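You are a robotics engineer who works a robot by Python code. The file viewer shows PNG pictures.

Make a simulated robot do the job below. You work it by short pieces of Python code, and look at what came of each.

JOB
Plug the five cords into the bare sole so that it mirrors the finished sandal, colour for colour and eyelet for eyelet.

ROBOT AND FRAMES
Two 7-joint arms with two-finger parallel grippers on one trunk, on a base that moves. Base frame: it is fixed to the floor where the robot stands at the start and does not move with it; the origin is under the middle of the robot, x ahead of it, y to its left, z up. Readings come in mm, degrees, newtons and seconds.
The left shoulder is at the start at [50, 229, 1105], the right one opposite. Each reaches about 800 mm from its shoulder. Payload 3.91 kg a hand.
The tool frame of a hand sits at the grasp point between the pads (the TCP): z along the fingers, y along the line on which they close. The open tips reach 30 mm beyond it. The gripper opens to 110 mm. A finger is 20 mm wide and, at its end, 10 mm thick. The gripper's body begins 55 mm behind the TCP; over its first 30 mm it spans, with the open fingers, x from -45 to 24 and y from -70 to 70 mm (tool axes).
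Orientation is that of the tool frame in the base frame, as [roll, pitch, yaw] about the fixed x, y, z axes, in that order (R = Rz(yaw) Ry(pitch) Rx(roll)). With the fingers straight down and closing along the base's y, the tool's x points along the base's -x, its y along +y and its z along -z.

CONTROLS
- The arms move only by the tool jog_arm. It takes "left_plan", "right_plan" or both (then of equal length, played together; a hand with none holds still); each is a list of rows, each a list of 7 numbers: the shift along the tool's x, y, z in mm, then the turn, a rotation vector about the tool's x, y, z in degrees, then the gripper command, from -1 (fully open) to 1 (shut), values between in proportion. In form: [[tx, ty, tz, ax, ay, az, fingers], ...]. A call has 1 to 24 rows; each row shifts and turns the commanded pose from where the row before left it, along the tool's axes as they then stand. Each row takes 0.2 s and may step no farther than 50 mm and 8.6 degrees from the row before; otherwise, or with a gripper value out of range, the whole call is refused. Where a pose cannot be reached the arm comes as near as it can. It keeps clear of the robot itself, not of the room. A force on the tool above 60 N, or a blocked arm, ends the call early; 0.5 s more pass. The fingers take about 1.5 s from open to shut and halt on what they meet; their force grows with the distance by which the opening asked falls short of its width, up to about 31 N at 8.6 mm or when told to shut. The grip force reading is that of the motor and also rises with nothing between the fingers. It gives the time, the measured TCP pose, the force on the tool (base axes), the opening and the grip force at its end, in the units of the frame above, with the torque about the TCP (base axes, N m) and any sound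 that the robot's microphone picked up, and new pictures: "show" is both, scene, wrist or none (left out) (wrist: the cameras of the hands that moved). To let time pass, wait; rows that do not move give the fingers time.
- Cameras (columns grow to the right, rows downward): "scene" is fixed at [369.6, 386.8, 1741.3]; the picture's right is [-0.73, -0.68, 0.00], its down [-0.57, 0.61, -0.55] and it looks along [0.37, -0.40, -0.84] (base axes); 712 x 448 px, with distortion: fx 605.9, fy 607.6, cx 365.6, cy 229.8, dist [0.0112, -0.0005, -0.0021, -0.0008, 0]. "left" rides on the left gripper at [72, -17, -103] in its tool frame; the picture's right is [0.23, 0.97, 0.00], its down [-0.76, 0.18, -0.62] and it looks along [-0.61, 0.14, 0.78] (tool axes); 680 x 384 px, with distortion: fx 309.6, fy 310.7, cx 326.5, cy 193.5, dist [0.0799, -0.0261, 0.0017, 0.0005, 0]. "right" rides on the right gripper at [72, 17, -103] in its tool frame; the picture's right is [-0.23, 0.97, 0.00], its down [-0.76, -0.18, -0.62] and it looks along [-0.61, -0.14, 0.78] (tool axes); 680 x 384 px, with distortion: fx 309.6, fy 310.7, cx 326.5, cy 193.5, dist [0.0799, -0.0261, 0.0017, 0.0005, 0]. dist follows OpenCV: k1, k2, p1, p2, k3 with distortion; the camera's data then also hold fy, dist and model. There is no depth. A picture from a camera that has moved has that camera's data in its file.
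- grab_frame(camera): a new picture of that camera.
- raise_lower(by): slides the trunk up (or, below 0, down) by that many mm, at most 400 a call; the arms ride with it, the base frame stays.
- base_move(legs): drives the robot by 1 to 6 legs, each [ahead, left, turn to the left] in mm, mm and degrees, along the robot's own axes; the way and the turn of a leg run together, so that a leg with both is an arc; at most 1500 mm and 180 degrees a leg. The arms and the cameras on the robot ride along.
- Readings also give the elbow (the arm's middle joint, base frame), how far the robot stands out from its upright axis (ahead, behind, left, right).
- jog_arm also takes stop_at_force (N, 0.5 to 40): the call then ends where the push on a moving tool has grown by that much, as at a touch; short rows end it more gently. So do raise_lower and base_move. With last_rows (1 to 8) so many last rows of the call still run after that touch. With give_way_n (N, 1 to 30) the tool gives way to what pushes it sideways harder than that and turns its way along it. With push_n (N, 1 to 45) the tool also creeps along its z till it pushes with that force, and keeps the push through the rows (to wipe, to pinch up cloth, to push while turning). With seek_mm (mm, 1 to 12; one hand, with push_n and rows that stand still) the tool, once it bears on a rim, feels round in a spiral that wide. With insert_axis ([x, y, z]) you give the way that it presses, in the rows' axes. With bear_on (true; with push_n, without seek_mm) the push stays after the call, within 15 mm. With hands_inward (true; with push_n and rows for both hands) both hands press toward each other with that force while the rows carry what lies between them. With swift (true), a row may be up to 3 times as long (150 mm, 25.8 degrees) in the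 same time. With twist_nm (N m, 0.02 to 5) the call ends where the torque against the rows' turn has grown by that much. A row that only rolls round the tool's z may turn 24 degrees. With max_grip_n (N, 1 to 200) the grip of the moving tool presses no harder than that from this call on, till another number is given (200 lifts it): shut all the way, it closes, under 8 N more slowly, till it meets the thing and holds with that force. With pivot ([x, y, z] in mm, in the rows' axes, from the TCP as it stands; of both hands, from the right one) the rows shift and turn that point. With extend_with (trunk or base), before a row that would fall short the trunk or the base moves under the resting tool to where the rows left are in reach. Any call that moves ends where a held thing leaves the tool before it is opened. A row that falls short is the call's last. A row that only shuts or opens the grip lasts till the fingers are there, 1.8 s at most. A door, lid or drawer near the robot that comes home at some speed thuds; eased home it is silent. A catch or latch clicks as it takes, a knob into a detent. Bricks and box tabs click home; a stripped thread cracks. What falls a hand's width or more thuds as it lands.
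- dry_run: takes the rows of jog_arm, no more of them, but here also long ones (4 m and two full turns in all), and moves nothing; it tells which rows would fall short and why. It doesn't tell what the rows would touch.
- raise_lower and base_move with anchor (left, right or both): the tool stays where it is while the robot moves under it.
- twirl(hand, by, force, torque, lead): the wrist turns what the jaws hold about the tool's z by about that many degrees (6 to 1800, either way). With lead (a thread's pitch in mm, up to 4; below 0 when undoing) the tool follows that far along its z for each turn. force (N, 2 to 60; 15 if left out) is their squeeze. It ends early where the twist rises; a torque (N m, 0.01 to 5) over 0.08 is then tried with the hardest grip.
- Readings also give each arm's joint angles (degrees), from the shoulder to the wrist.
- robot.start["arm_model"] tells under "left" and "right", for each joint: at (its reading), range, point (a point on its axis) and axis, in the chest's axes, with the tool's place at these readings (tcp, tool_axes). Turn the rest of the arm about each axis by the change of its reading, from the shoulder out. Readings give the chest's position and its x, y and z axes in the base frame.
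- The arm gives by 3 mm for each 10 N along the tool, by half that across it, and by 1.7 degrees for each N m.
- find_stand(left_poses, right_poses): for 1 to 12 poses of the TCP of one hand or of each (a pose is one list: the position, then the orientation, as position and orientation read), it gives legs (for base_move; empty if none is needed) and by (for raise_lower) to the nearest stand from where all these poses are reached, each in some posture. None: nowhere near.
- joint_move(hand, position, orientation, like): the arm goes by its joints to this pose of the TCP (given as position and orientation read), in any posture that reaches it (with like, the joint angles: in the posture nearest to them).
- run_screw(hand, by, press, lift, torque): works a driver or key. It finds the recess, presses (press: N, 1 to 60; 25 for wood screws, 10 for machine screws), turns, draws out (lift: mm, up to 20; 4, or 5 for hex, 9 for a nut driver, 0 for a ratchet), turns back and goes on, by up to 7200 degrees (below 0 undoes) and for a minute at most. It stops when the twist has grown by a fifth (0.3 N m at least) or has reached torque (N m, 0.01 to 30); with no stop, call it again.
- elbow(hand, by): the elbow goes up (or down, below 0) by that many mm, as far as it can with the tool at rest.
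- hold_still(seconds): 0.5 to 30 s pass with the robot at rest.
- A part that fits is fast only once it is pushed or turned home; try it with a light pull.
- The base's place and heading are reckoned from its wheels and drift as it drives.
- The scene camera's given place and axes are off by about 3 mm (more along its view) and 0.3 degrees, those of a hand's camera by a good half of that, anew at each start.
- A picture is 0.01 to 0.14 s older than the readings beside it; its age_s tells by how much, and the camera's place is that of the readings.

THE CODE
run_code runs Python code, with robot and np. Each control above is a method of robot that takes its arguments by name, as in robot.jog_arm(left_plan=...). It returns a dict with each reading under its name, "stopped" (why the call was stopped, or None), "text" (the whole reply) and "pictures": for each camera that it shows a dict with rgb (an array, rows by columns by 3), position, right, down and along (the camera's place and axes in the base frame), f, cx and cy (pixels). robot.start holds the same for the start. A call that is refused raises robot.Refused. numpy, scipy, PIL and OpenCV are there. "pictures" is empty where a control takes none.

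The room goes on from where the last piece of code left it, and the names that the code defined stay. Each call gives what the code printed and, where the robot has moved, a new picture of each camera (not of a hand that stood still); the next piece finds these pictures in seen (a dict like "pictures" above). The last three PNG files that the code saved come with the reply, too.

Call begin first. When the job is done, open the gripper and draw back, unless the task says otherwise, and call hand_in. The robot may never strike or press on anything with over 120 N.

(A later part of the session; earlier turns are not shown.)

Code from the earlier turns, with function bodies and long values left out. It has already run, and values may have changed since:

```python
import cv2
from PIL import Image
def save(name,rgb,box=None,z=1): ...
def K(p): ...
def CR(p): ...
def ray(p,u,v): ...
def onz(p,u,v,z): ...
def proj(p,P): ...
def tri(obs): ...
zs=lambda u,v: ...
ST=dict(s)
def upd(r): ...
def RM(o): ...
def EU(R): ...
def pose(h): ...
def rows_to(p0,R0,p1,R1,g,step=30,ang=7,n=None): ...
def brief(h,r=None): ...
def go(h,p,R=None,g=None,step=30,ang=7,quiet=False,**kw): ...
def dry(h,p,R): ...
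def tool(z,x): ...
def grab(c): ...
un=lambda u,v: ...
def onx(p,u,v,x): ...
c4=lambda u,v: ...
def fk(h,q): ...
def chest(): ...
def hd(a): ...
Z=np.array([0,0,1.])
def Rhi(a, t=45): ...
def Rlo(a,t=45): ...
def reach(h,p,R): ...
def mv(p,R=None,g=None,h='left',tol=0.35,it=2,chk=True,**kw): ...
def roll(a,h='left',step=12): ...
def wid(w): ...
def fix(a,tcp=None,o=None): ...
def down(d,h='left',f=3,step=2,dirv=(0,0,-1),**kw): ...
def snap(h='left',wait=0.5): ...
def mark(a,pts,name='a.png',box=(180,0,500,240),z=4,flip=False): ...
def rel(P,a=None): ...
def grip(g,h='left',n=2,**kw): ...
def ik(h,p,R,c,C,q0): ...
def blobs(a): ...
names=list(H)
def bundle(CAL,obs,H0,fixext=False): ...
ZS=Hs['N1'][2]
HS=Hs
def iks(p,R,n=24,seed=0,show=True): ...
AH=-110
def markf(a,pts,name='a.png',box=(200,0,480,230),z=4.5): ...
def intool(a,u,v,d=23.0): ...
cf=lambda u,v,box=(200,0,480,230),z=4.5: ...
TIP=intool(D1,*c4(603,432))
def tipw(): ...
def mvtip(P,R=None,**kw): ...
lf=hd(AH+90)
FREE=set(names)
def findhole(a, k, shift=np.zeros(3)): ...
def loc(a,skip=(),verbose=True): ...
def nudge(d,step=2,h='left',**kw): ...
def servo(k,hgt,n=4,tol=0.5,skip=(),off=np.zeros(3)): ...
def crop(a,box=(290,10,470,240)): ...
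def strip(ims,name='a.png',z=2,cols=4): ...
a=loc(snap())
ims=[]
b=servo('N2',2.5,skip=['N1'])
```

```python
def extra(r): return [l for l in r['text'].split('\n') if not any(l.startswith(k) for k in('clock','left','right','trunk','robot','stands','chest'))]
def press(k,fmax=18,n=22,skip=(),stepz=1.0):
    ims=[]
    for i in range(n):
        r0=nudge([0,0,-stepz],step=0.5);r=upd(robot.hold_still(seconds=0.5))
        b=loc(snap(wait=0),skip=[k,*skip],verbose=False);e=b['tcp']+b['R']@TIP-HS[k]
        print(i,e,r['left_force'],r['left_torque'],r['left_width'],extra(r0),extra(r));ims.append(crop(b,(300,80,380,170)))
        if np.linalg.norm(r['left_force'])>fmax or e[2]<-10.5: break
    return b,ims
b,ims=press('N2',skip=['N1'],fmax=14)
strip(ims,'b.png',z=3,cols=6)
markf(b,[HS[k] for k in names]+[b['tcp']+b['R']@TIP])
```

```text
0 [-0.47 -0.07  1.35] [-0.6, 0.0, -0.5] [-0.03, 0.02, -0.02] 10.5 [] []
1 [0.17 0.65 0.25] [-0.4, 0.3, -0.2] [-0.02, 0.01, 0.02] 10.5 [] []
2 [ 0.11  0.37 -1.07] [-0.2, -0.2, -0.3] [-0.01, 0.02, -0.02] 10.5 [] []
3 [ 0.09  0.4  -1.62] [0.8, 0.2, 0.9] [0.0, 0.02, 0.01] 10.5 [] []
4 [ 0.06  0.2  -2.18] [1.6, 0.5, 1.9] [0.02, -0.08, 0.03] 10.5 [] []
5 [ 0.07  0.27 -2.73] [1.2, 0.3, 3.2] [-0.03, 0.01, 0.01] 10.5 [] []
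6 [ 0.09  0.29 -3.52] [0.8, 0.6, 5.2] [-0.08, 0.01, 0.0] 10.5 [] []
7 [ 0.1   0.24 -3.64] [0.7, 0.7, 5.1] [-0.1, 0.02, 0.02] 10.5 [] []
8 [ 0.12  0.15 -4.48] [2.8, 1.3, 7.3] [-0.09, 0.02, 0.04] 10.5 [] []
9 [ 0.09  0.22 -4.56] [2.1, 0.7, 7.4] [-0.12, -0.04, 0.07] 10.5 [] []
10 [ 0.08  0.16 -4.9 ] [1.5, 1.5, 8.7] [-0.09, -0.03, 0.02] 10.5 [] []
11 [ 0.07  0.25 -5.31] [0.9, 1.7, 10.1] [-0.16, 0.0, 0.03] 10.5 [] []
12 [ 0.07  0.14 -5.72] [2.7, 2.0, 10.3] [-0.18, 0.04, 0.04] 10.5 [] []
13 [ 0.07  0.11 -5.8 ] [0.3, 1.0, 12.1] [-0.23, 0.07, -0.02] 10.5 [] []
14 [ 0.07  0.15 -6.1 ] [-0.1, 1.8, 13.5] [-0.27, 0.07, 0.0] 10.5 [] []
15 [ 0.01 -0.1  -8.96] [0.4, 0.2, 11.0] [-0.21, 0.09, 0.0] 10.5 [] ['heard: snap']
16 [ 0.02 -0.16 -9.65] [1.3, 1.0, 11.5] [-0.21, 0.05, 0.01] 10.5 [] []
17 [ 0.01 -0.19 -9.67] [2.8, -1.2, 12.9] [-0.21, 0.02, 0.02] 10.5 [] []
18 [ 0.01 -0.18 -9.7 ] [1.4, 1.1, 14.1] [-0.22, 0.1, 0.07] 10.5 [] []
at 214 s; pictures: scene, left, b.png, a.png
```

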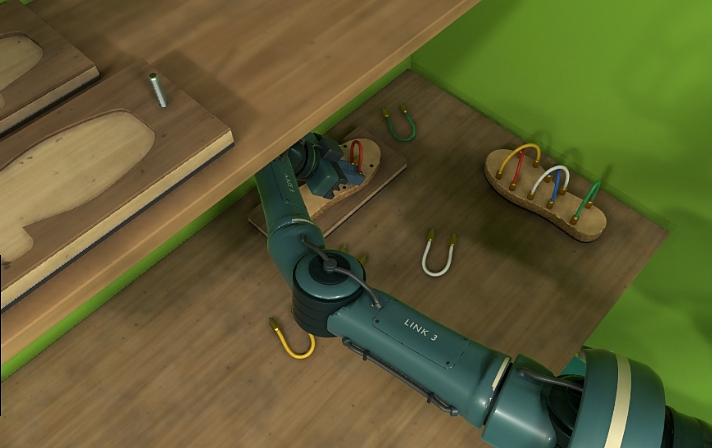

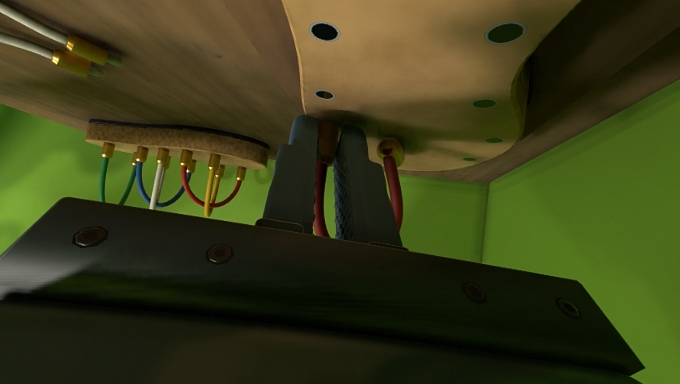

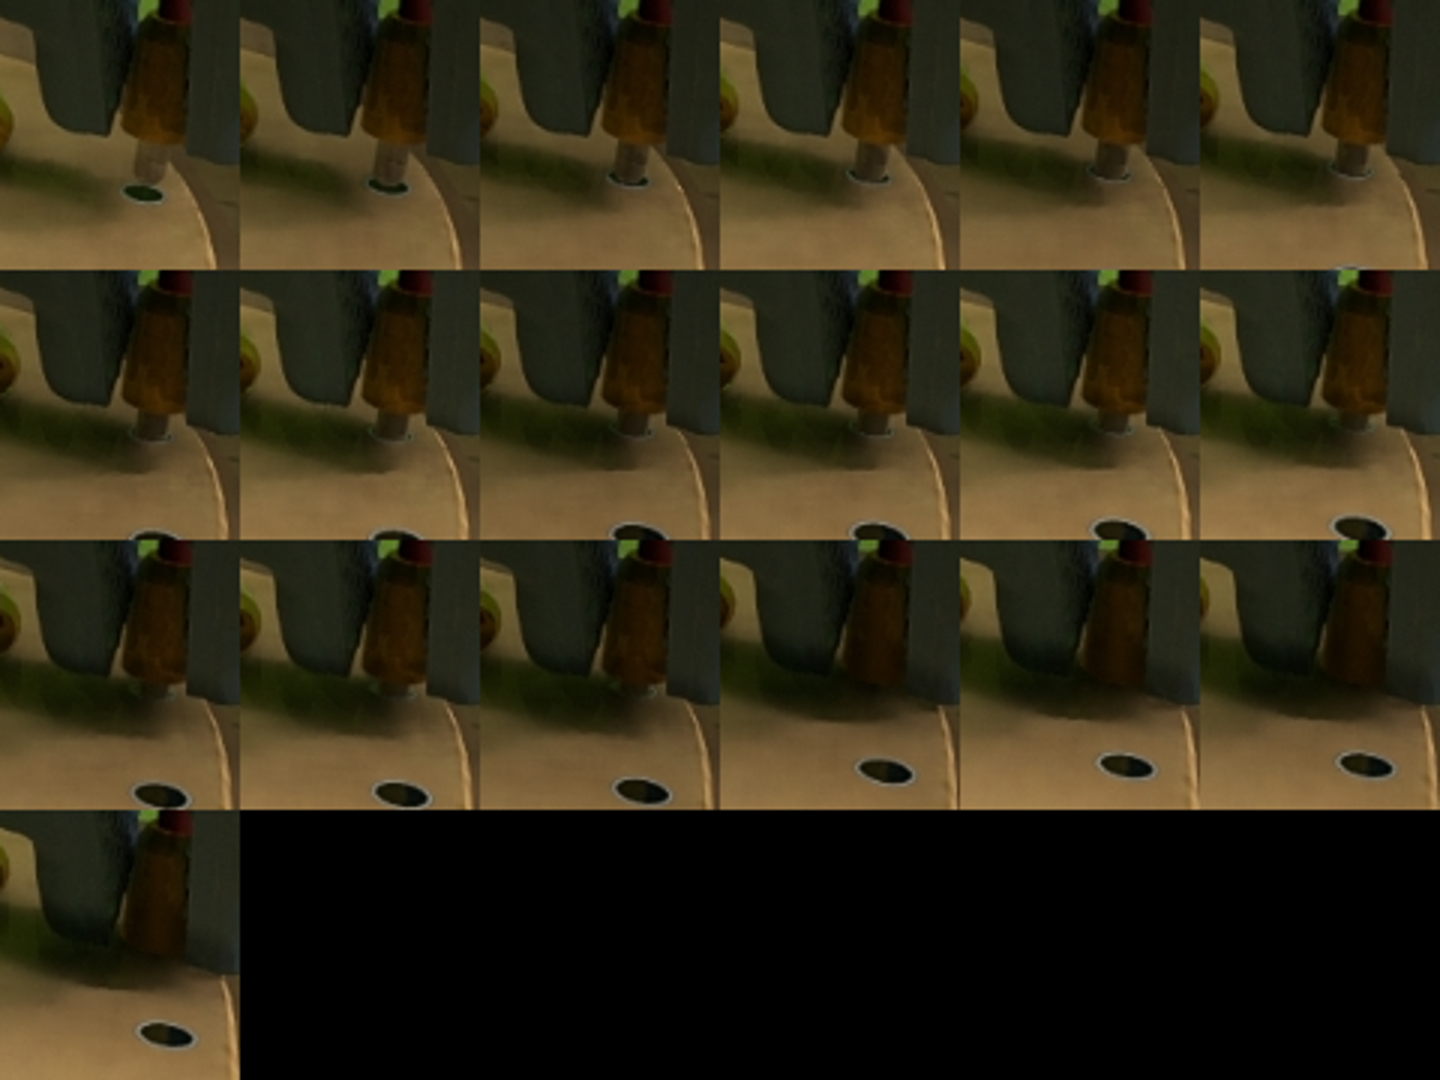

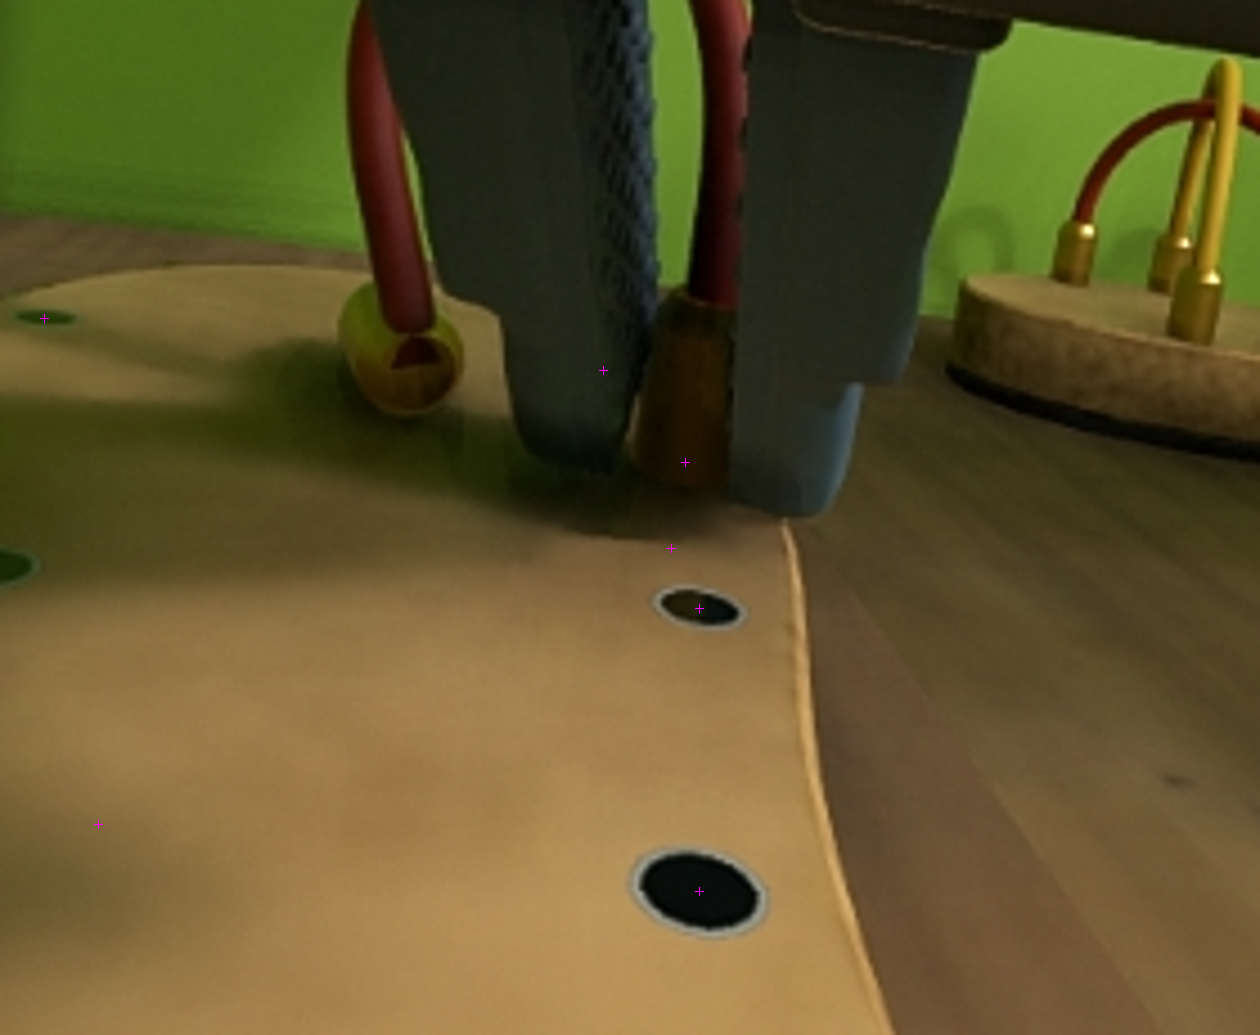

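```python
def unload():
    for i in range(10):
        F=np.array(upd(robot.hold_still(seconds=0.5))['left_force'])
        if F[2]<2.5: break
        nudge([0,0,min(3,0.3*F[2])],step=1)
    print('unloaded',F)
unload();FREE.discard('N2')
grip(wid(19),n=3)
nudge(-12*hd(AH)+4*Z,step=2);nudge(-20*hd(AH)+14*Z,step=4)
V1=loc(snap(wait=1));markf(V1,[HS[k] for k in names])
```

```text
unloaded [-0.5 -2.   0. ]
left t=221 p [856.9, -63.5, 892.7] o [179.6, 45.0, 70.1] F [-0.9, 0.1, 0.3] w 18.7 0.1 q [66.7, 82.5, -80.4, 43.7, -36.1, 75.6, 87.7] el [633.7, 185.6, 1083.2]  
loc ['F1', 'F2', 'F3', 'F4', 'N1', 'N3', 'N4'] d [-1.04 -0.55 -0.25 -0.05 -0.01  0.13] res 0.8
at 225 s; pictures: scene, left, a.png
```

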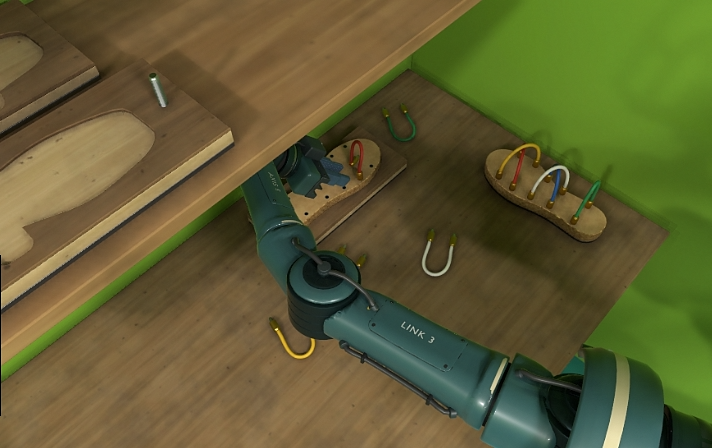

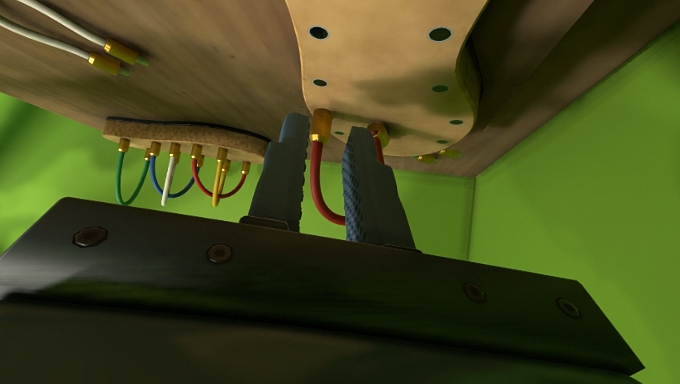

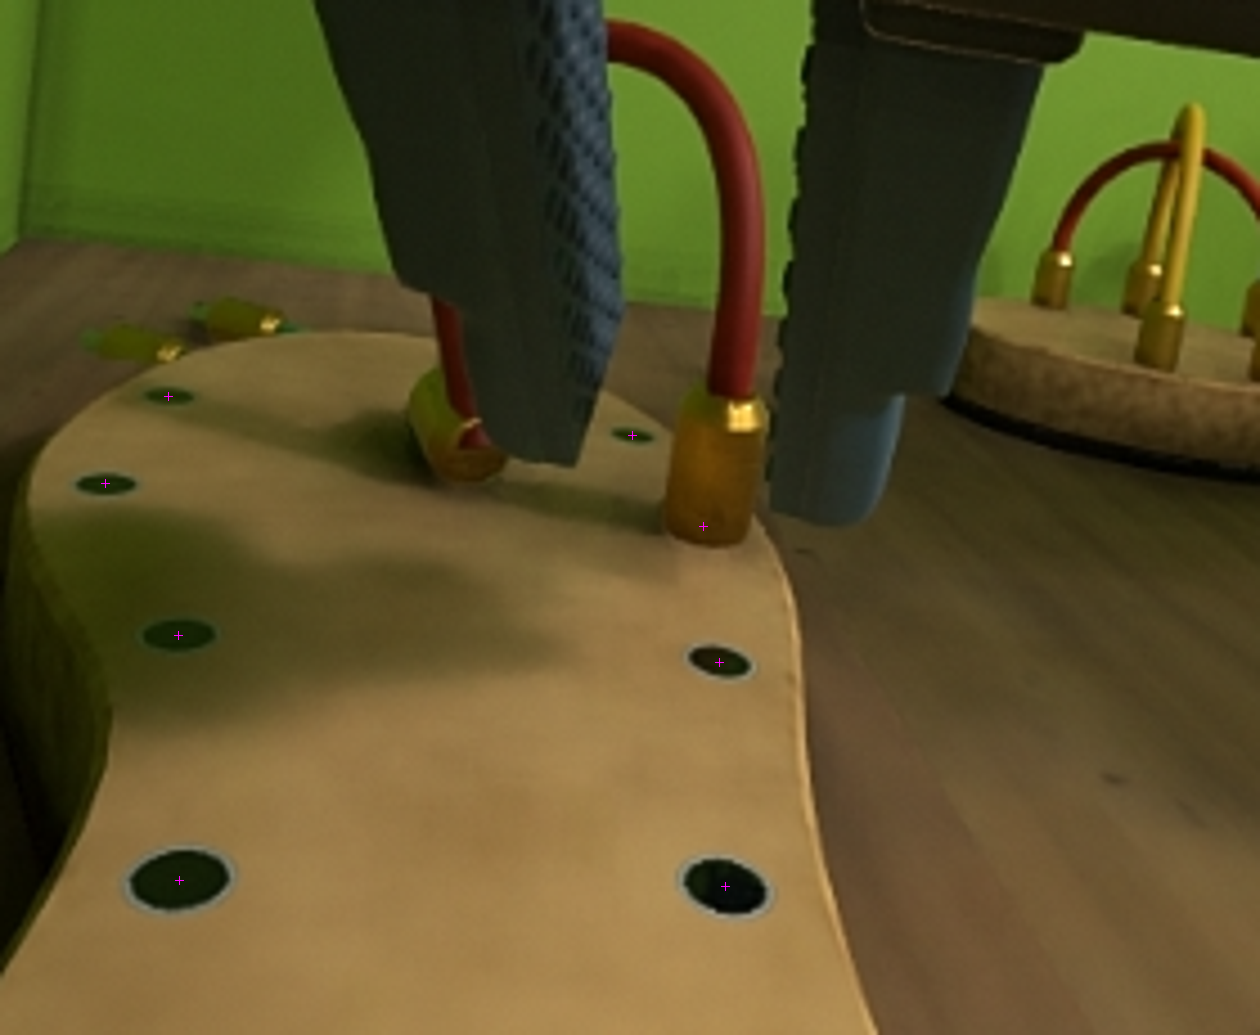

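```python
Bp=np.array([875,-103,ZS])
mv(Bp-75*hd(-105)+55*Z,Rlo(-105,42),g=wid(70),it=0,step=8)
V1=loc(snap(wait=1));markf(V1,[HS[k] for k in names],'a.png')
mv(Bp-75*hd(-60)+55*Z,Rlo(-60,42),it=0,step=8,ang=4)
V2=loc(snap(wait=1));markf(V2,[HS[k] for k in names],'b.png')
```

```text
left t=226 p [894.9, -30.5, 918.8] o [179.9, 41.9, 74.6] F [-0.1, 0.0, -0.5] w 69.7 0.0 q [73.6, 78.1, -78.1, 27.7, -45.7, 84.9, 88.2] el [637.9, 162.1, 1082.5]  
loc ['F1', 'F2', 'F3', 'F4', 'N1', 'N3', 'N4'] d [-1.84 -0.73  0.42  0.01 -0.03  0.17] res 1.0
left t=230 p [837.6, -37.3, 919.8] o [179.9, 41.9, 120.2] F [0.7, -1.2, 1.0] w 69.7 0.1 q [53.3, 107.4, -72.6, 92.6, -71.4, 30.4, 167.7] el [587.2, 287.9, 1148.1]  
loc ['F1', 'F2', 'F3', 'F4', 'F5', 'N1', 'N3', 'N4'] d [-0.35 -1.1  -0.78 -0.08  0.02  0.06] res 1.2
at 231 s; pictures: scene, left, a.png, b.png
```

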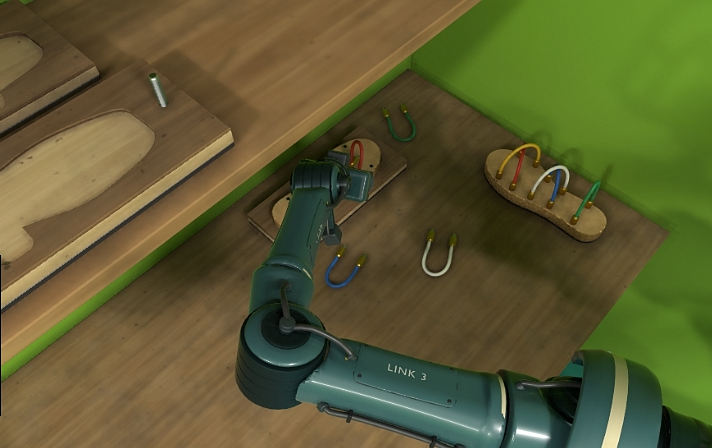

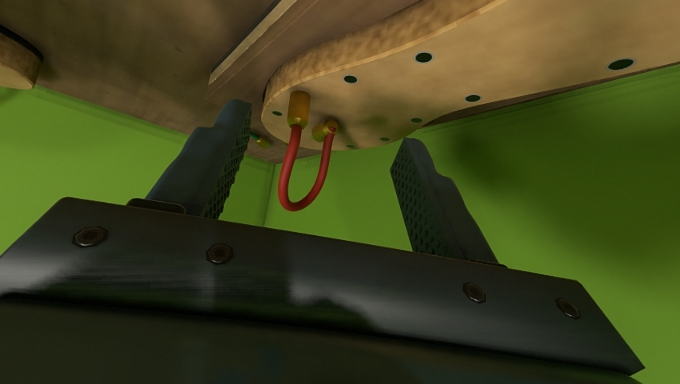

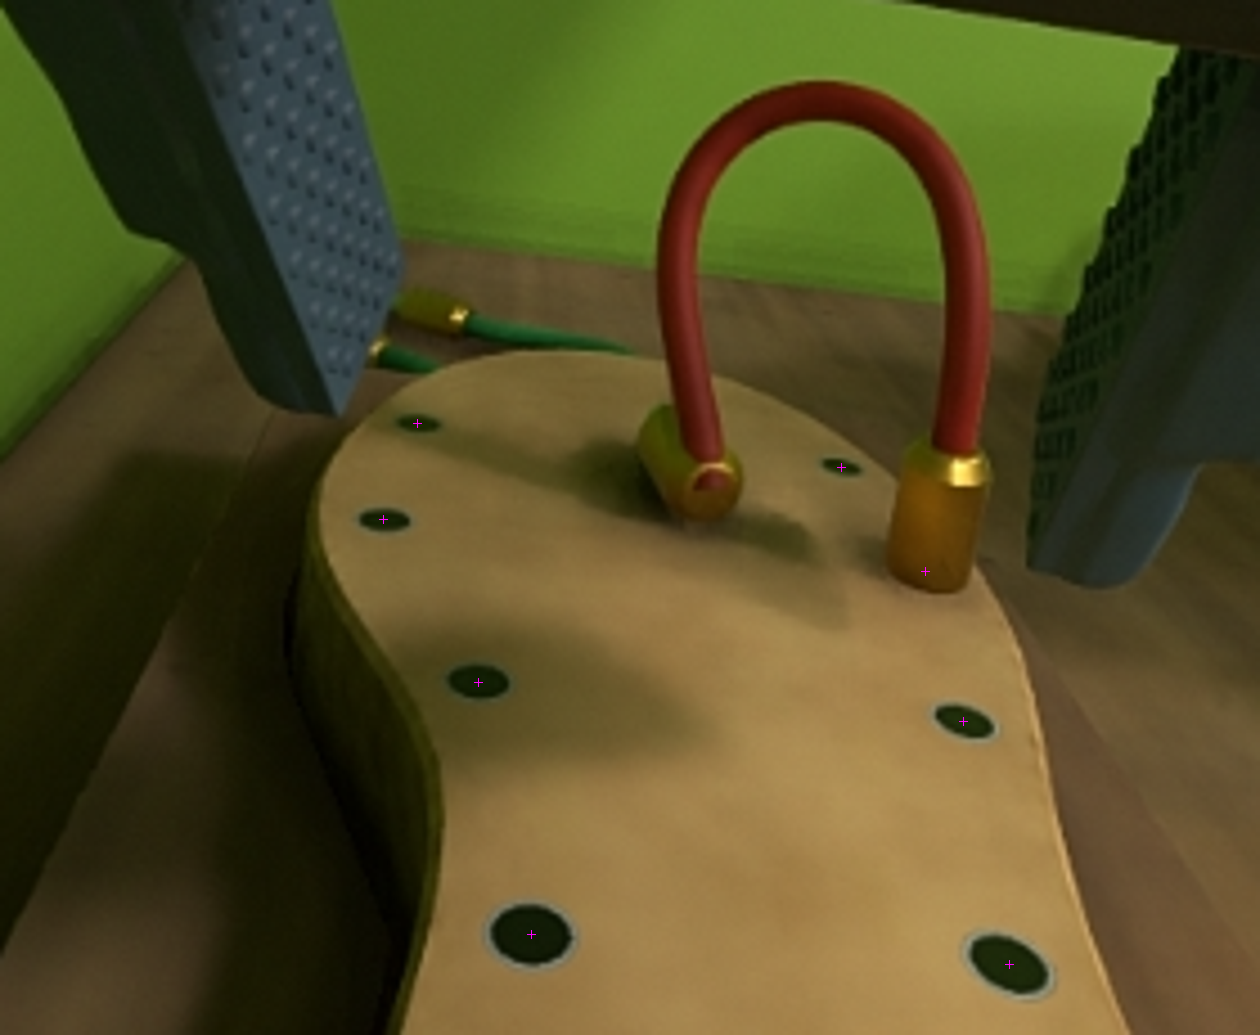

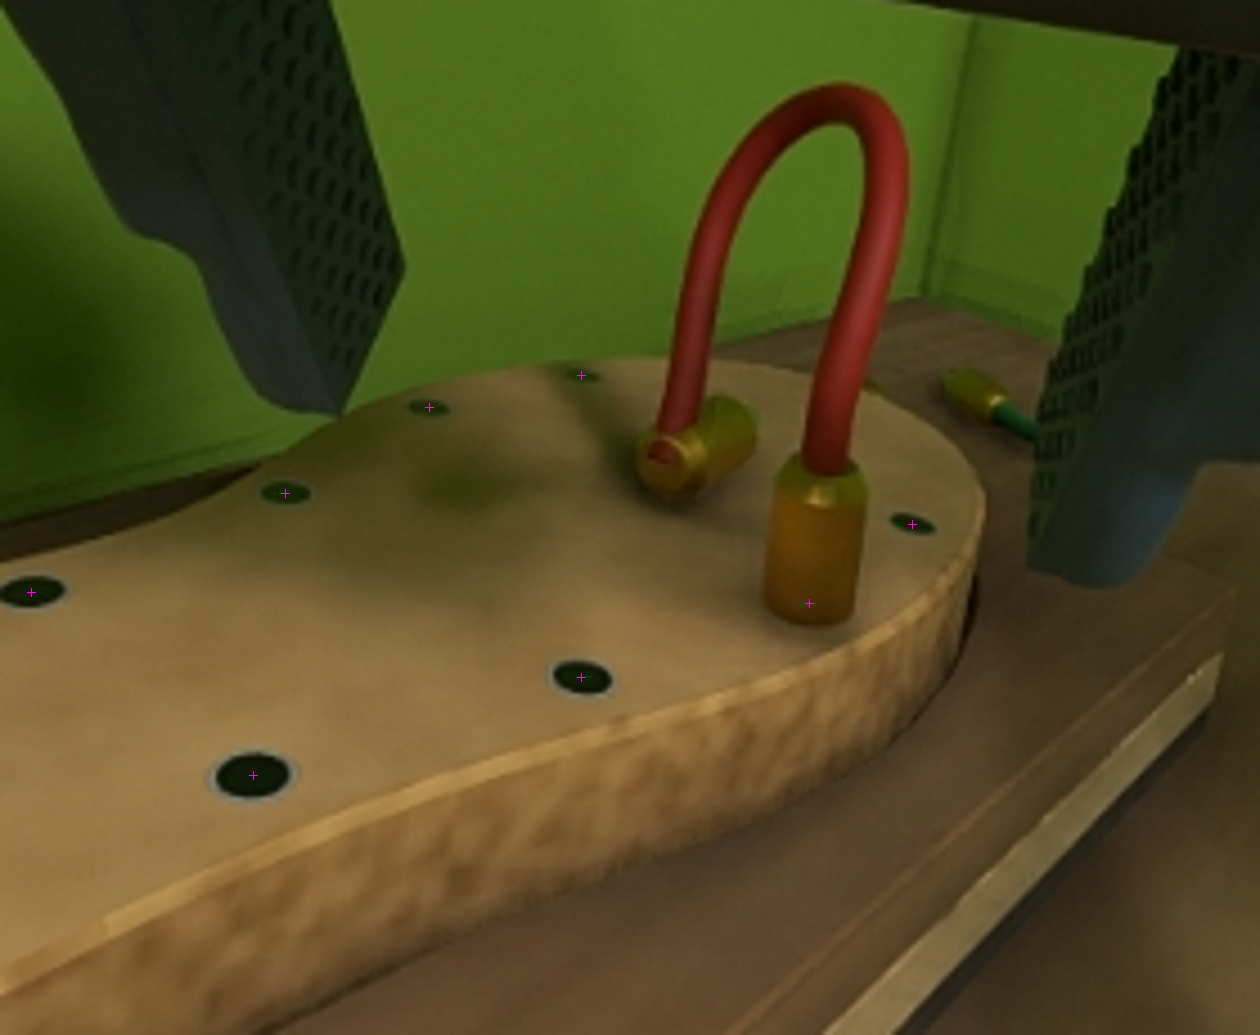

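```python
for n,u1,u2 in [('rear',(710,488),(665,462)),('front',(664,432),(729,425)),('apex',(825,100),(838,103))]:
    X,e=tri([(V1,*cf(*u1)),(V2,*cf(*u2))]);print(n,X,X-HS['N2'],e)
def curve3(Va,pa,Vb,pb):
    # match points of a curve in view a to the polyline in view b
    pb=np.array(pb,float);t=np.linspace(0,len(pb)-1,60);pb=np.c_[np.interp(t,range(len(pb)),pb[:,0]),np.interp(t,range(len(pb)),pb[:,1])]
    for u in pa:
        X,e=min((tri([(Va,*cf(*u)),(Vb,*cf(*w))]) for w in pb),key=lambda x:x[1][0]);print(u,X,X[2]-ZS,e)
curve3(V1,[(703,450),(694,400),(683,340),(677,260)],V2,[(675,450),(685,400),(697,320),(712,240),(735,185)])
```

```text
rear [878.03 -91.57 870.5 ] [30.46 -5.66  5.99] [0.07, 0.07]
front [ 882.87 -112.64  869.95] [ 35.29 -26.73   5.45] [0.16, 0.16]
apex [ 868.31 -105.05  924.69] [ 20.74 -19.13  60.18] [0.14, 0.14]
(703, 450) [879.27 -95.28 874.56] 10.0545955103795 [0.07, 0.07]
(694, 400) [881.25 -98.07 880.82] 16.318183240610665 [0.18, 0.18]
(683, 340) [ 883.7  -101.22  888.18] 23.672650580232016 [0.05, 0.05]
(677, 260) [ 885.92 -104.63  898.93] 34.42208189971086 [0.01, 0.01]
at 231 s; pictures: none, as the robot has not moved
```

```python
CORN=np.array([10,0,30.])
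def mvpt(P,pt,R=None,**kw):
    R=pose('left')[1] if R is None else R
    return mv(np.array(P)-R@pt,R,**kw)
def servopt(P,pt,n=3,tol=0.7,skip=()):
    for i in range(n+1):
        b=loc(snap(wait=0.5),skip,verbose=False);e=np.array(P)-(b['tcp']+b['R']@pt);print('err',e,'F',ST['left_force'])
        if np.linalg.norm(e)<tol or i==n: break
        nudge(e)
    return b
AH=-100
Cg=np.array([880.5,-96.8,ZS+13.2])+1.5*hd(AH)
mvpt(Cg-45*hd(AH)+15*Z,CORN,Rlo(AH),g=wid(19),it=0,step=8,ang=4)
mvpt(Cg-20*hd(AH)+3*Z,CORN,Rlo(AH),it=0,step=4)
b=servopt(Cg-12*hd(AH)+1*Z,CORN,n=1);markf(b,[Cg],'a.png')
b=servopt(Cg,CORN);markf(b,[Cg],'b.png')
```

```text
left t=234 p [889.4, -39.7, 921.7] o [179.8, 45.1, 79.7] F [1.4, -1.2, 0.6] w 19.2 0.1 q [68.7, 84.3, -76.0, 40.6, -40.9, 75.6, 95.4] el [632.2, 196.4, 1087.5]  
left t=236 p [886.1, -66.6, 909.5] o [179.8, 44.8, 80.0] F [-0.3, 0.4, -0.1] w 19.2 0.0 q [67.9, 81.6, -76.0, 40.4, -41.1, 73.0, 96.4] el [632.1, 180.3, 1080.6]  
err [-0.41 -6.83 -2.02] F [0.0, -0.7, 1.1]
err [-0.57  0.06  0.51] F [-0.8, 0.1, 0.1]
err [ -2.58 -11.64  -0.42] F [0.5, -0.1, 0.5]
err [-0.05 -0.59 -0.94] F [-0.4, 0.6, 0.1]
err [0.17 0.28 0.23] F [0.1, -0.6, -0.4]
at 242 s; pictures: scene, left, a.png, b.png
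```

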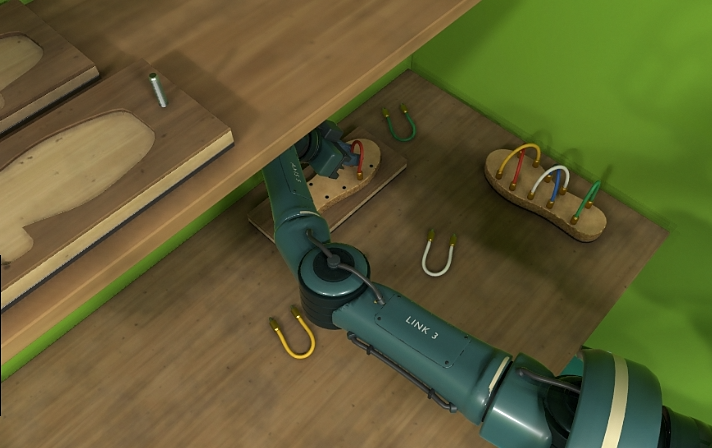

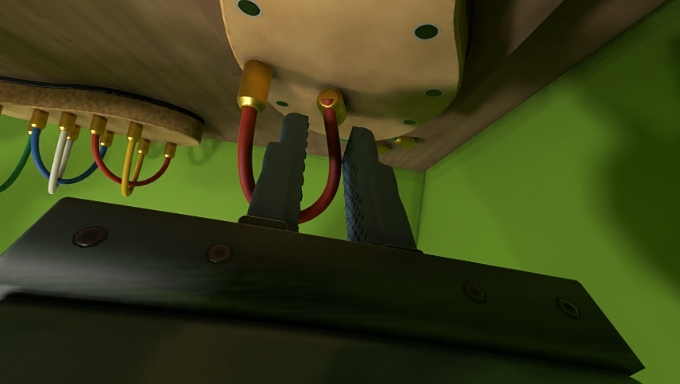

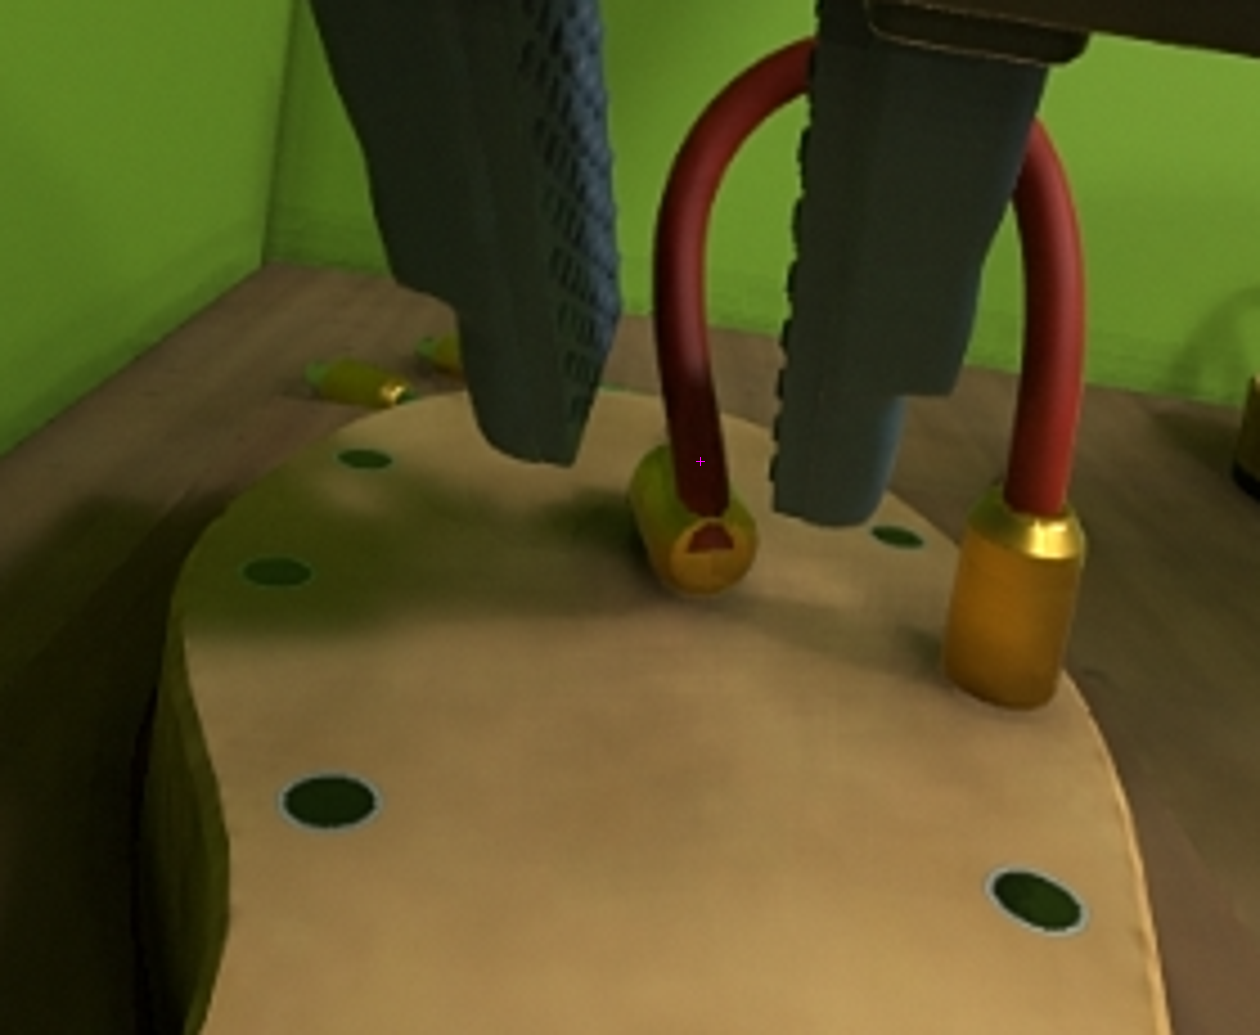

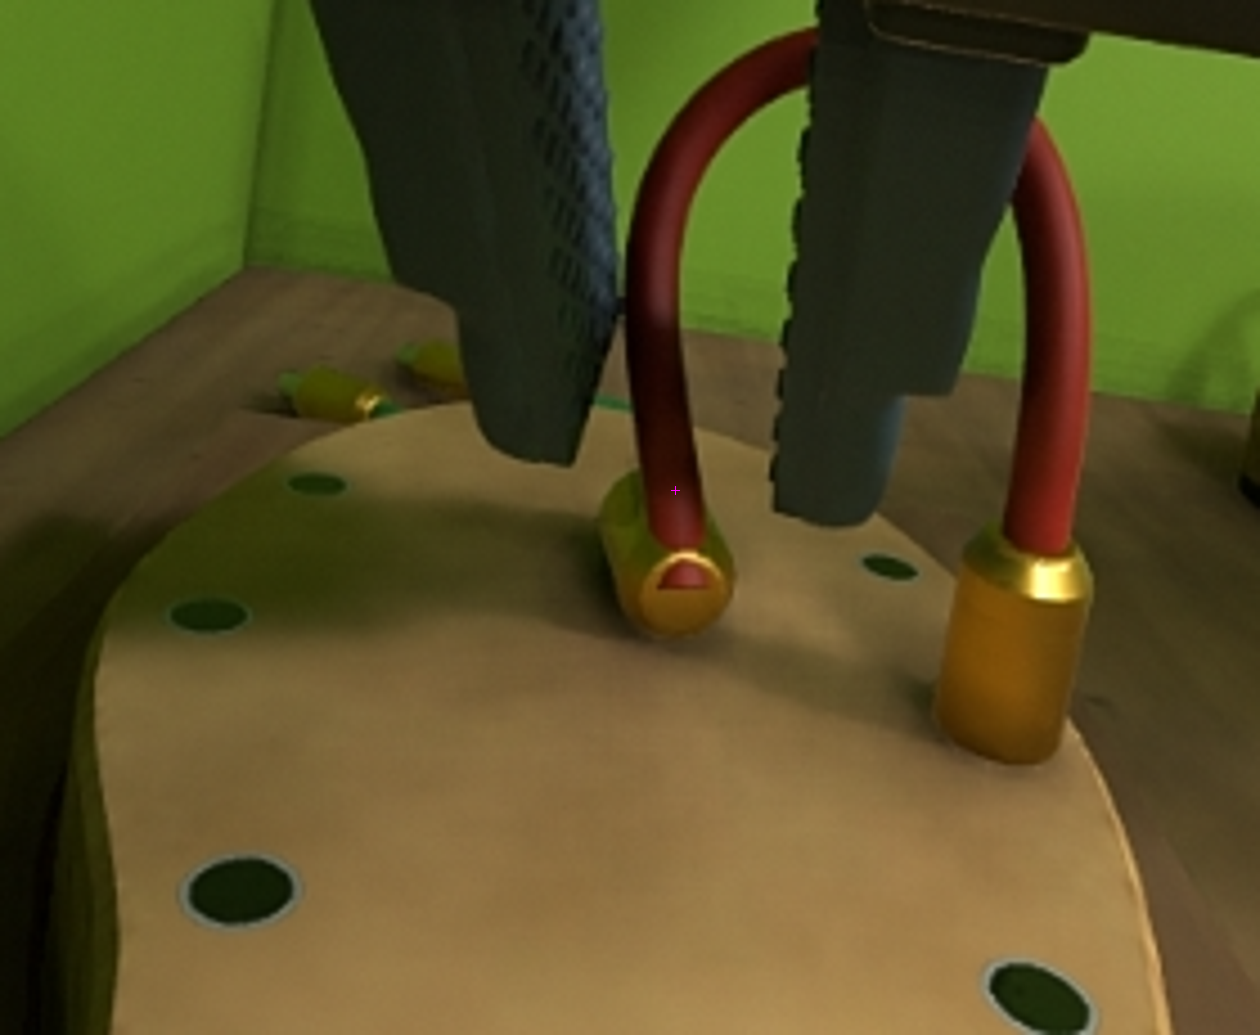

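```python
ims=[]
for w in (12,8,3):
    grip(wid(w),n=3);ims.append(crop(snap()))
strip(ims,cols=3,z=2.6)
```

```text
left t=242 p [884.8, -85.1, 906.2] o [-179.8, 45.3, 80.2] F [-0.8, 0.1, -0.6] w 12.1 0.0 q [68.3, 79.4, -75.7, 39.8, -41.7, 72.0, 97.6] el [634.6, 168.1, 1077.0]  
left t=244 p [884.9, -85.1, 906.3] o [-179.8, 45.3, 80.2] F [-0.2, -1.2, 0.5] w 7.4 0.1 q [68.3, 79.4, -75.7, 39.8, -41.7, 72.0, 97.6] el [634.6, 168.1, 1077.0]  
left t=246 p [884.9, -85.1, 906.3] o [-179.8, 45.3, 80.2] F [1.1, -0.1, -0.3] w 5.3 7.1 q [68.3, 79.4, -75.7, 39.8, -41.7, 72.0, 97.6] el [634.6, 168.1, 1077.0]
at 246 s; pictures: scene, left, a.png
```

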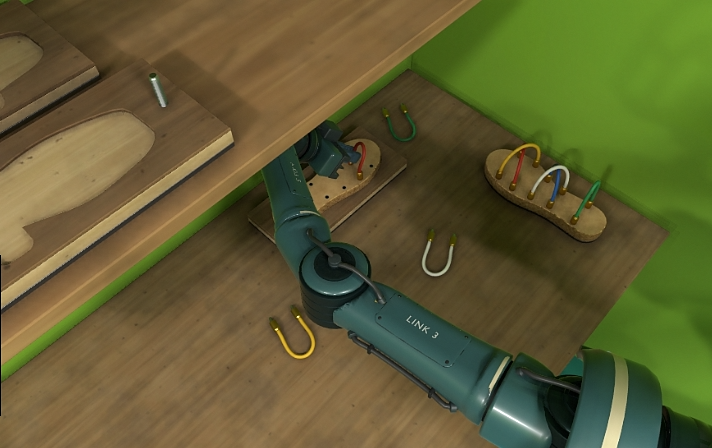

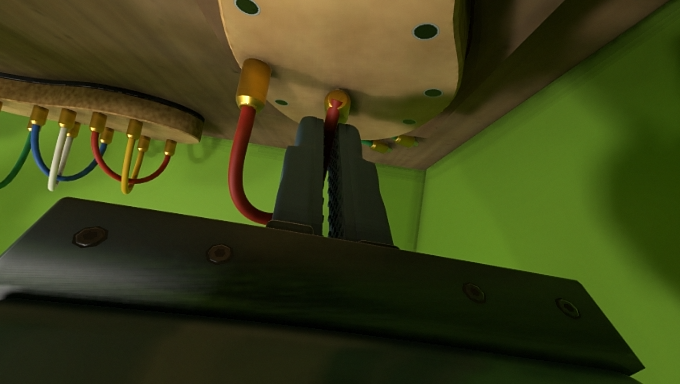

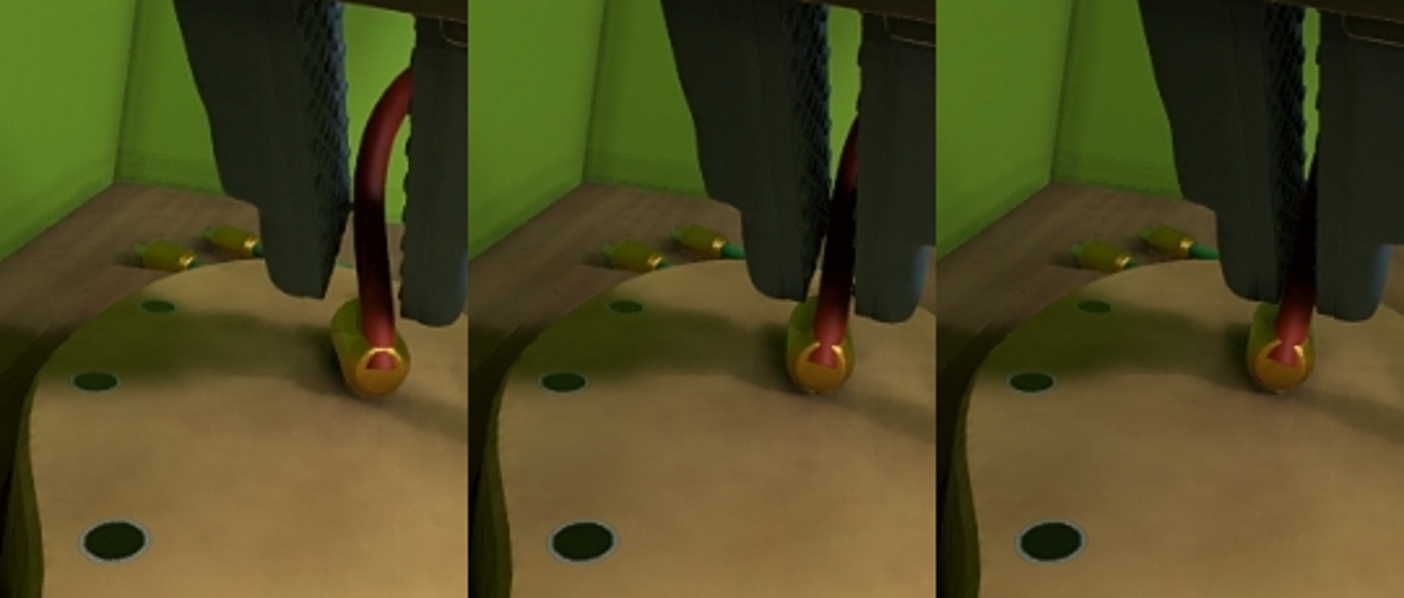

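```python
ims=[]
grip(1,n=3);ims.append(crop(snap()))
c0=pose('left')[0]+pose('left')[1]@CORN
mvpt(c0+[3,-5,14],CORN,it=0,step=2);ims.append(crop(snap()))
mvpt(c0+[10,-10,28],CORN,Rlo(-93),it=0,step=2,ang=2);ims.append(crop(snap()))
W1=loc(snap(wait=1))
strip(ims,cols=3,z=2.6);markf(W1,[HS[k] for k in names],'b.png')
```

```text
left t=247 p [884.9, -85.1, 906.3] o [-179.8, 45.3, 80.2] F [0.5, 1.2, 0.5] w 4.6 31.2 q [68.3, 79.4, -75.7, 39.8, -41.7, 72.0, 97.6] el [634.6, 168.1, 1077.0]  
left t=250 p [886.0, -89.2, 918.7] o [-179.8, 45.3, 80.2] F [0.8, 0.2, -0.4] w 4.6 31.1 q [71.0, 78.5, -75.1, 38.5, -44.5, 73.8, 99.1] el [637.0, 165.4, 1078.7]  
left t=252 p [894.0, -95.5, 934.5] o [179.9, 44.9, 87.1] F [0.4, 0.6, -0.8] w 4.6 31.8 q [72.8, 81.2, -74.9, 44.8, -48.4, 67.9, 108.7] el [634.1, 176.4, 1086.2]  
loc ['F1', 'F2', 'N1'] d [-1.2   0.09  0.06  0.06 -0.05 -0.05] res 0.8
Traceback (most recent call last):
  File "code49", line 8, in <module>
    strip(ims,cols=3,z=2.6);markf(W1,[HS[k] for k in names],'b.png')
                            ~~~~~^^^^^^^^^^^^^^^^^^^^^^^^^^^^^^^^^^^
  File "code36", line 6, in markf
    mark(a,pts,name,box,z);Image.open(name).rotate(180).save(name)
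    ~~~~^^^^^^^^^^^^^^^^^^
  File "code19", line 10, in mark
    cv2.drawMarker(im,(int(round((u-box[0]+.5)*z-.5)),int(round((v-box[1]+.5)*z-.5))),(255,0,255),cv2.MARKER_CROSS,9,1)
    ~~~~~~~~~~~~~~^^^^^^^^^^^^^^^^^^^^^^^^^^^^^^^^^^^^^^^^^^^^^^^^^^^^^^^^^^^^^^^^^^^^^^^^^^^^^^^^^^^^^^^^^^^^^^^^^^^^^
cv2.error: OpenCV(4.12.0) :-1: error: (-5:Bad argument) in function 'drawMarker'
> Overload resolution failed:
>  - Can't parse 'position'. Sequence item with index 0 has a wrong type
>  - Can't parse 'position'. Sequence item with index 0 has a wrong type
at 254 s; pictures: scene, left, a.png
```

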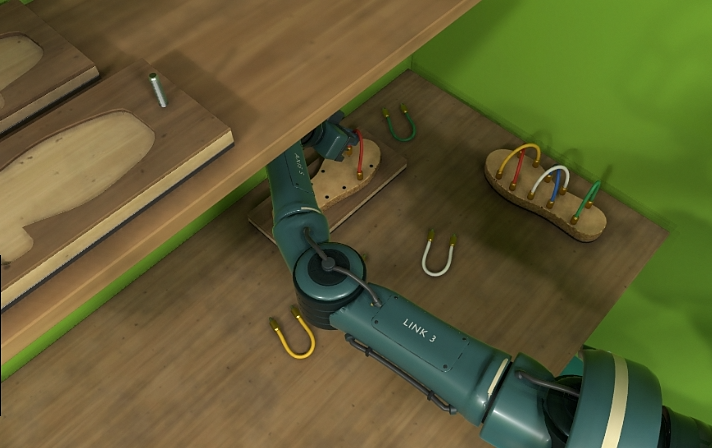

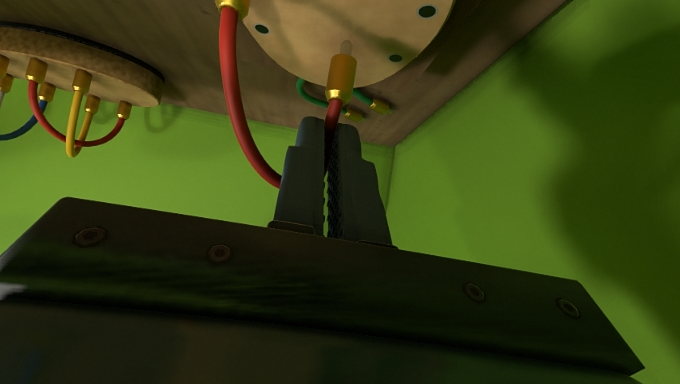

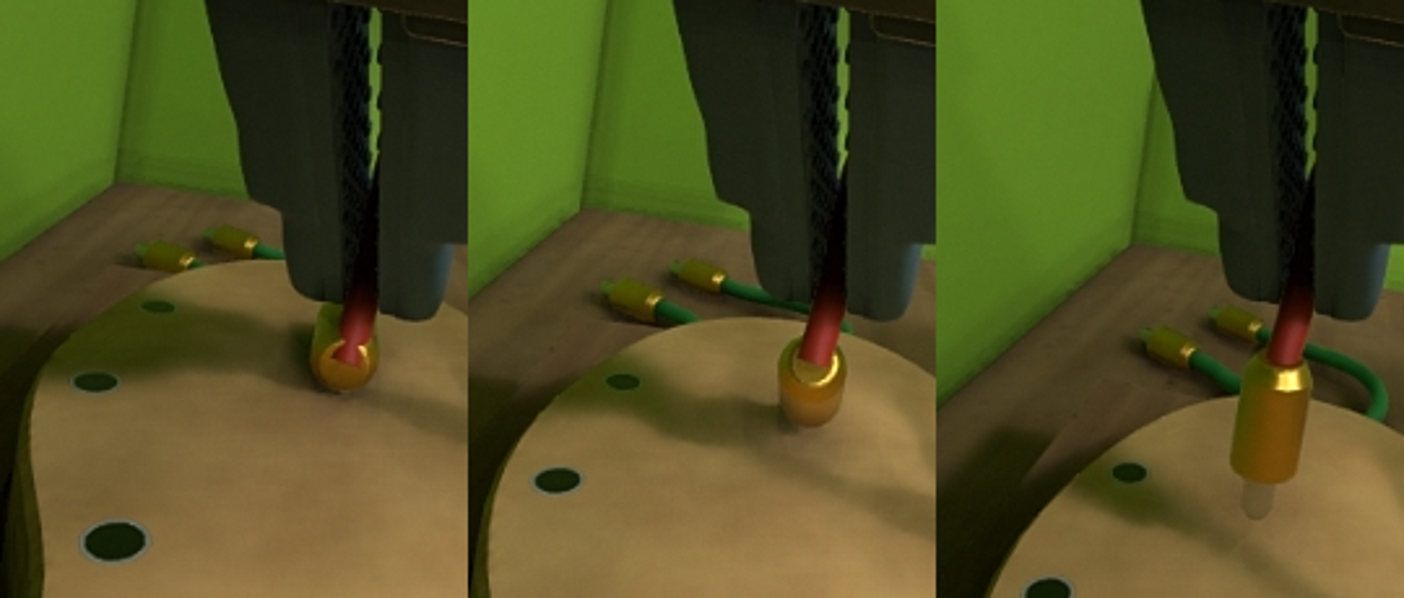

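```python
def mark(a,pts,name='a.png',box=(180,0,500,240),z=4,flip=False):
    im=Image.fromarray(a['rgb']).crop(box);im=np.array(im.resize((int(im.width*z),int(im.height*z)),Image.BICUBIC))
    for P in pts:
        if (np.array(P)-a['position'])@a['along']<20: continue
        u,v=proj(a,P)[0]
        if abs(u)<2000 and abs(v)<2000: cv2.drawMarker(im,(int(round((u-box[0]+.5)*z-.5)),int(round((v-box[1]+.5)*z-.5))),(255,0,255),cv2.MARKER_CROSS,9,1)
    Image.fromarray(im).save(name)
def outline(a,tip,axis=Z):
    # silhouette points of a plug whose pin tip is at tip and whose axis points up along axis
    v=tip-a['position'];sd=np.cross(axis,v);sd/=np.linalg.norm(sd)
    return [tip]+[tip+axis*l+sd*r_*sg for l,r_ in((3,2.6),(8.4,6),(25.5,6),(28.7,4.2)) for sg in(1,-1)]
JT=rel([878.5,-93.5,870.5],b);print('joint in tool',JT)
J=W1['tcp']+W1['R']@JT;print(J)
ZB=(290,10,400,150)
markf(W1,outline(W1,J-26.5*Z),'a.png',ZB,7)
```

```text
joint in tool [18.26 -2.42 31.61]
[ 889.76 -105.14  899.2 ]
at 254 s; pictures: a.png
```

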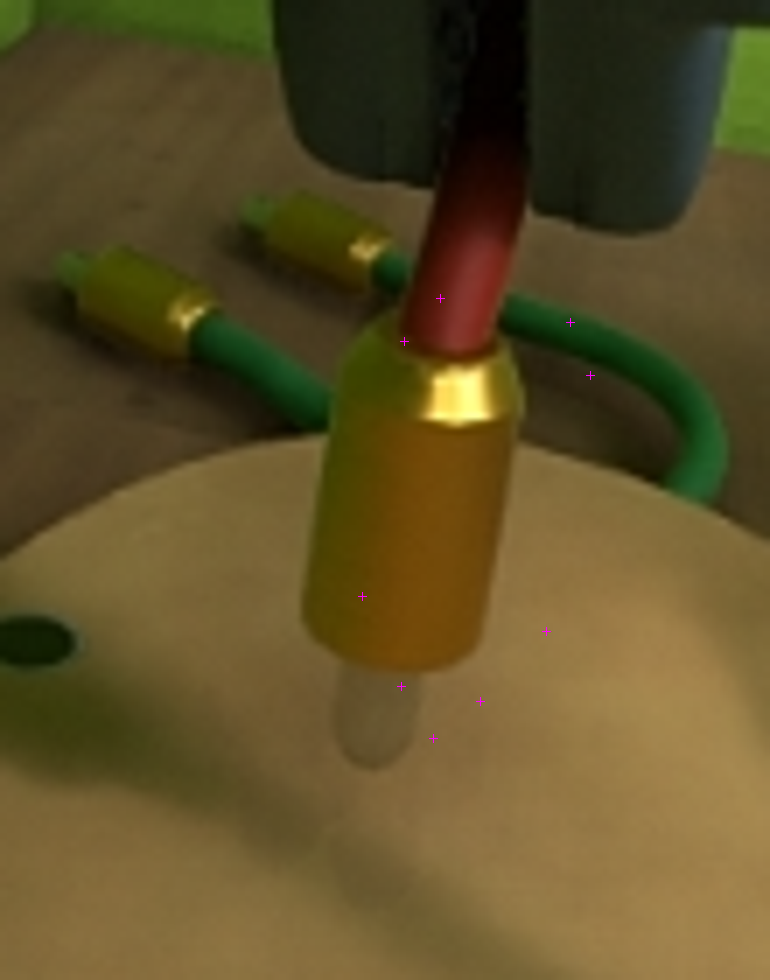

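```python
def sethang(a,uv,JT0):
    # uv: centre of the pin's round end; keep the fore-and-aft place of the joint
    h=a['R'][:,2].copy();h[2]=0;h/=np.linalg.norm(h);J=a['tcp']+a['R']@JT0
    o,d=ray(a,*uv);P=o+d*((J-o)@h)/(d@h);return rel(P+24*Z,a)
JT=sethang(W1,cf(375,727,ZB,7),JT);print(JT)
AH=-78
mvpt(HS['F1']+(26.6+8)*Z,JT,Rlo(AH,50),it=0,step=3,ang=2)
b=servopt(HS['F1']+(26.6+4)*Z,JT,n=2);b=loc(snap(wait=1.5))
markf(b,outline(b,b['tcp']+b['R']@JT-26.6*Z)+[HS['F1']],'a.png',ZB,7)
```

```text
[20.23  1.4  33.58]
left t=256 p [917.5, -106.0, 935.6] o [-179.8, 49.6, 102.4] F [-0.7, 1.3, -0.7] w 4.6 31.2 q [69.9, 84.0, -75.5, 51.7, -47.3, 51.5, 121.2] el [629.7, 191.9, 1088.0]  
no holes
err [-1.15 -0.94 -3.4 ] F [-0.2, 0.8, -0.4]
no holes
err [0.95 0.56 0.9 ] F [-1.0, 0.4, 0.4]
no holes
err [0.87 0.76 0.5 ] F [-0.9, 1.0, -1.8]
no holes
at 260 s; pictures: scene, left, a.png
```

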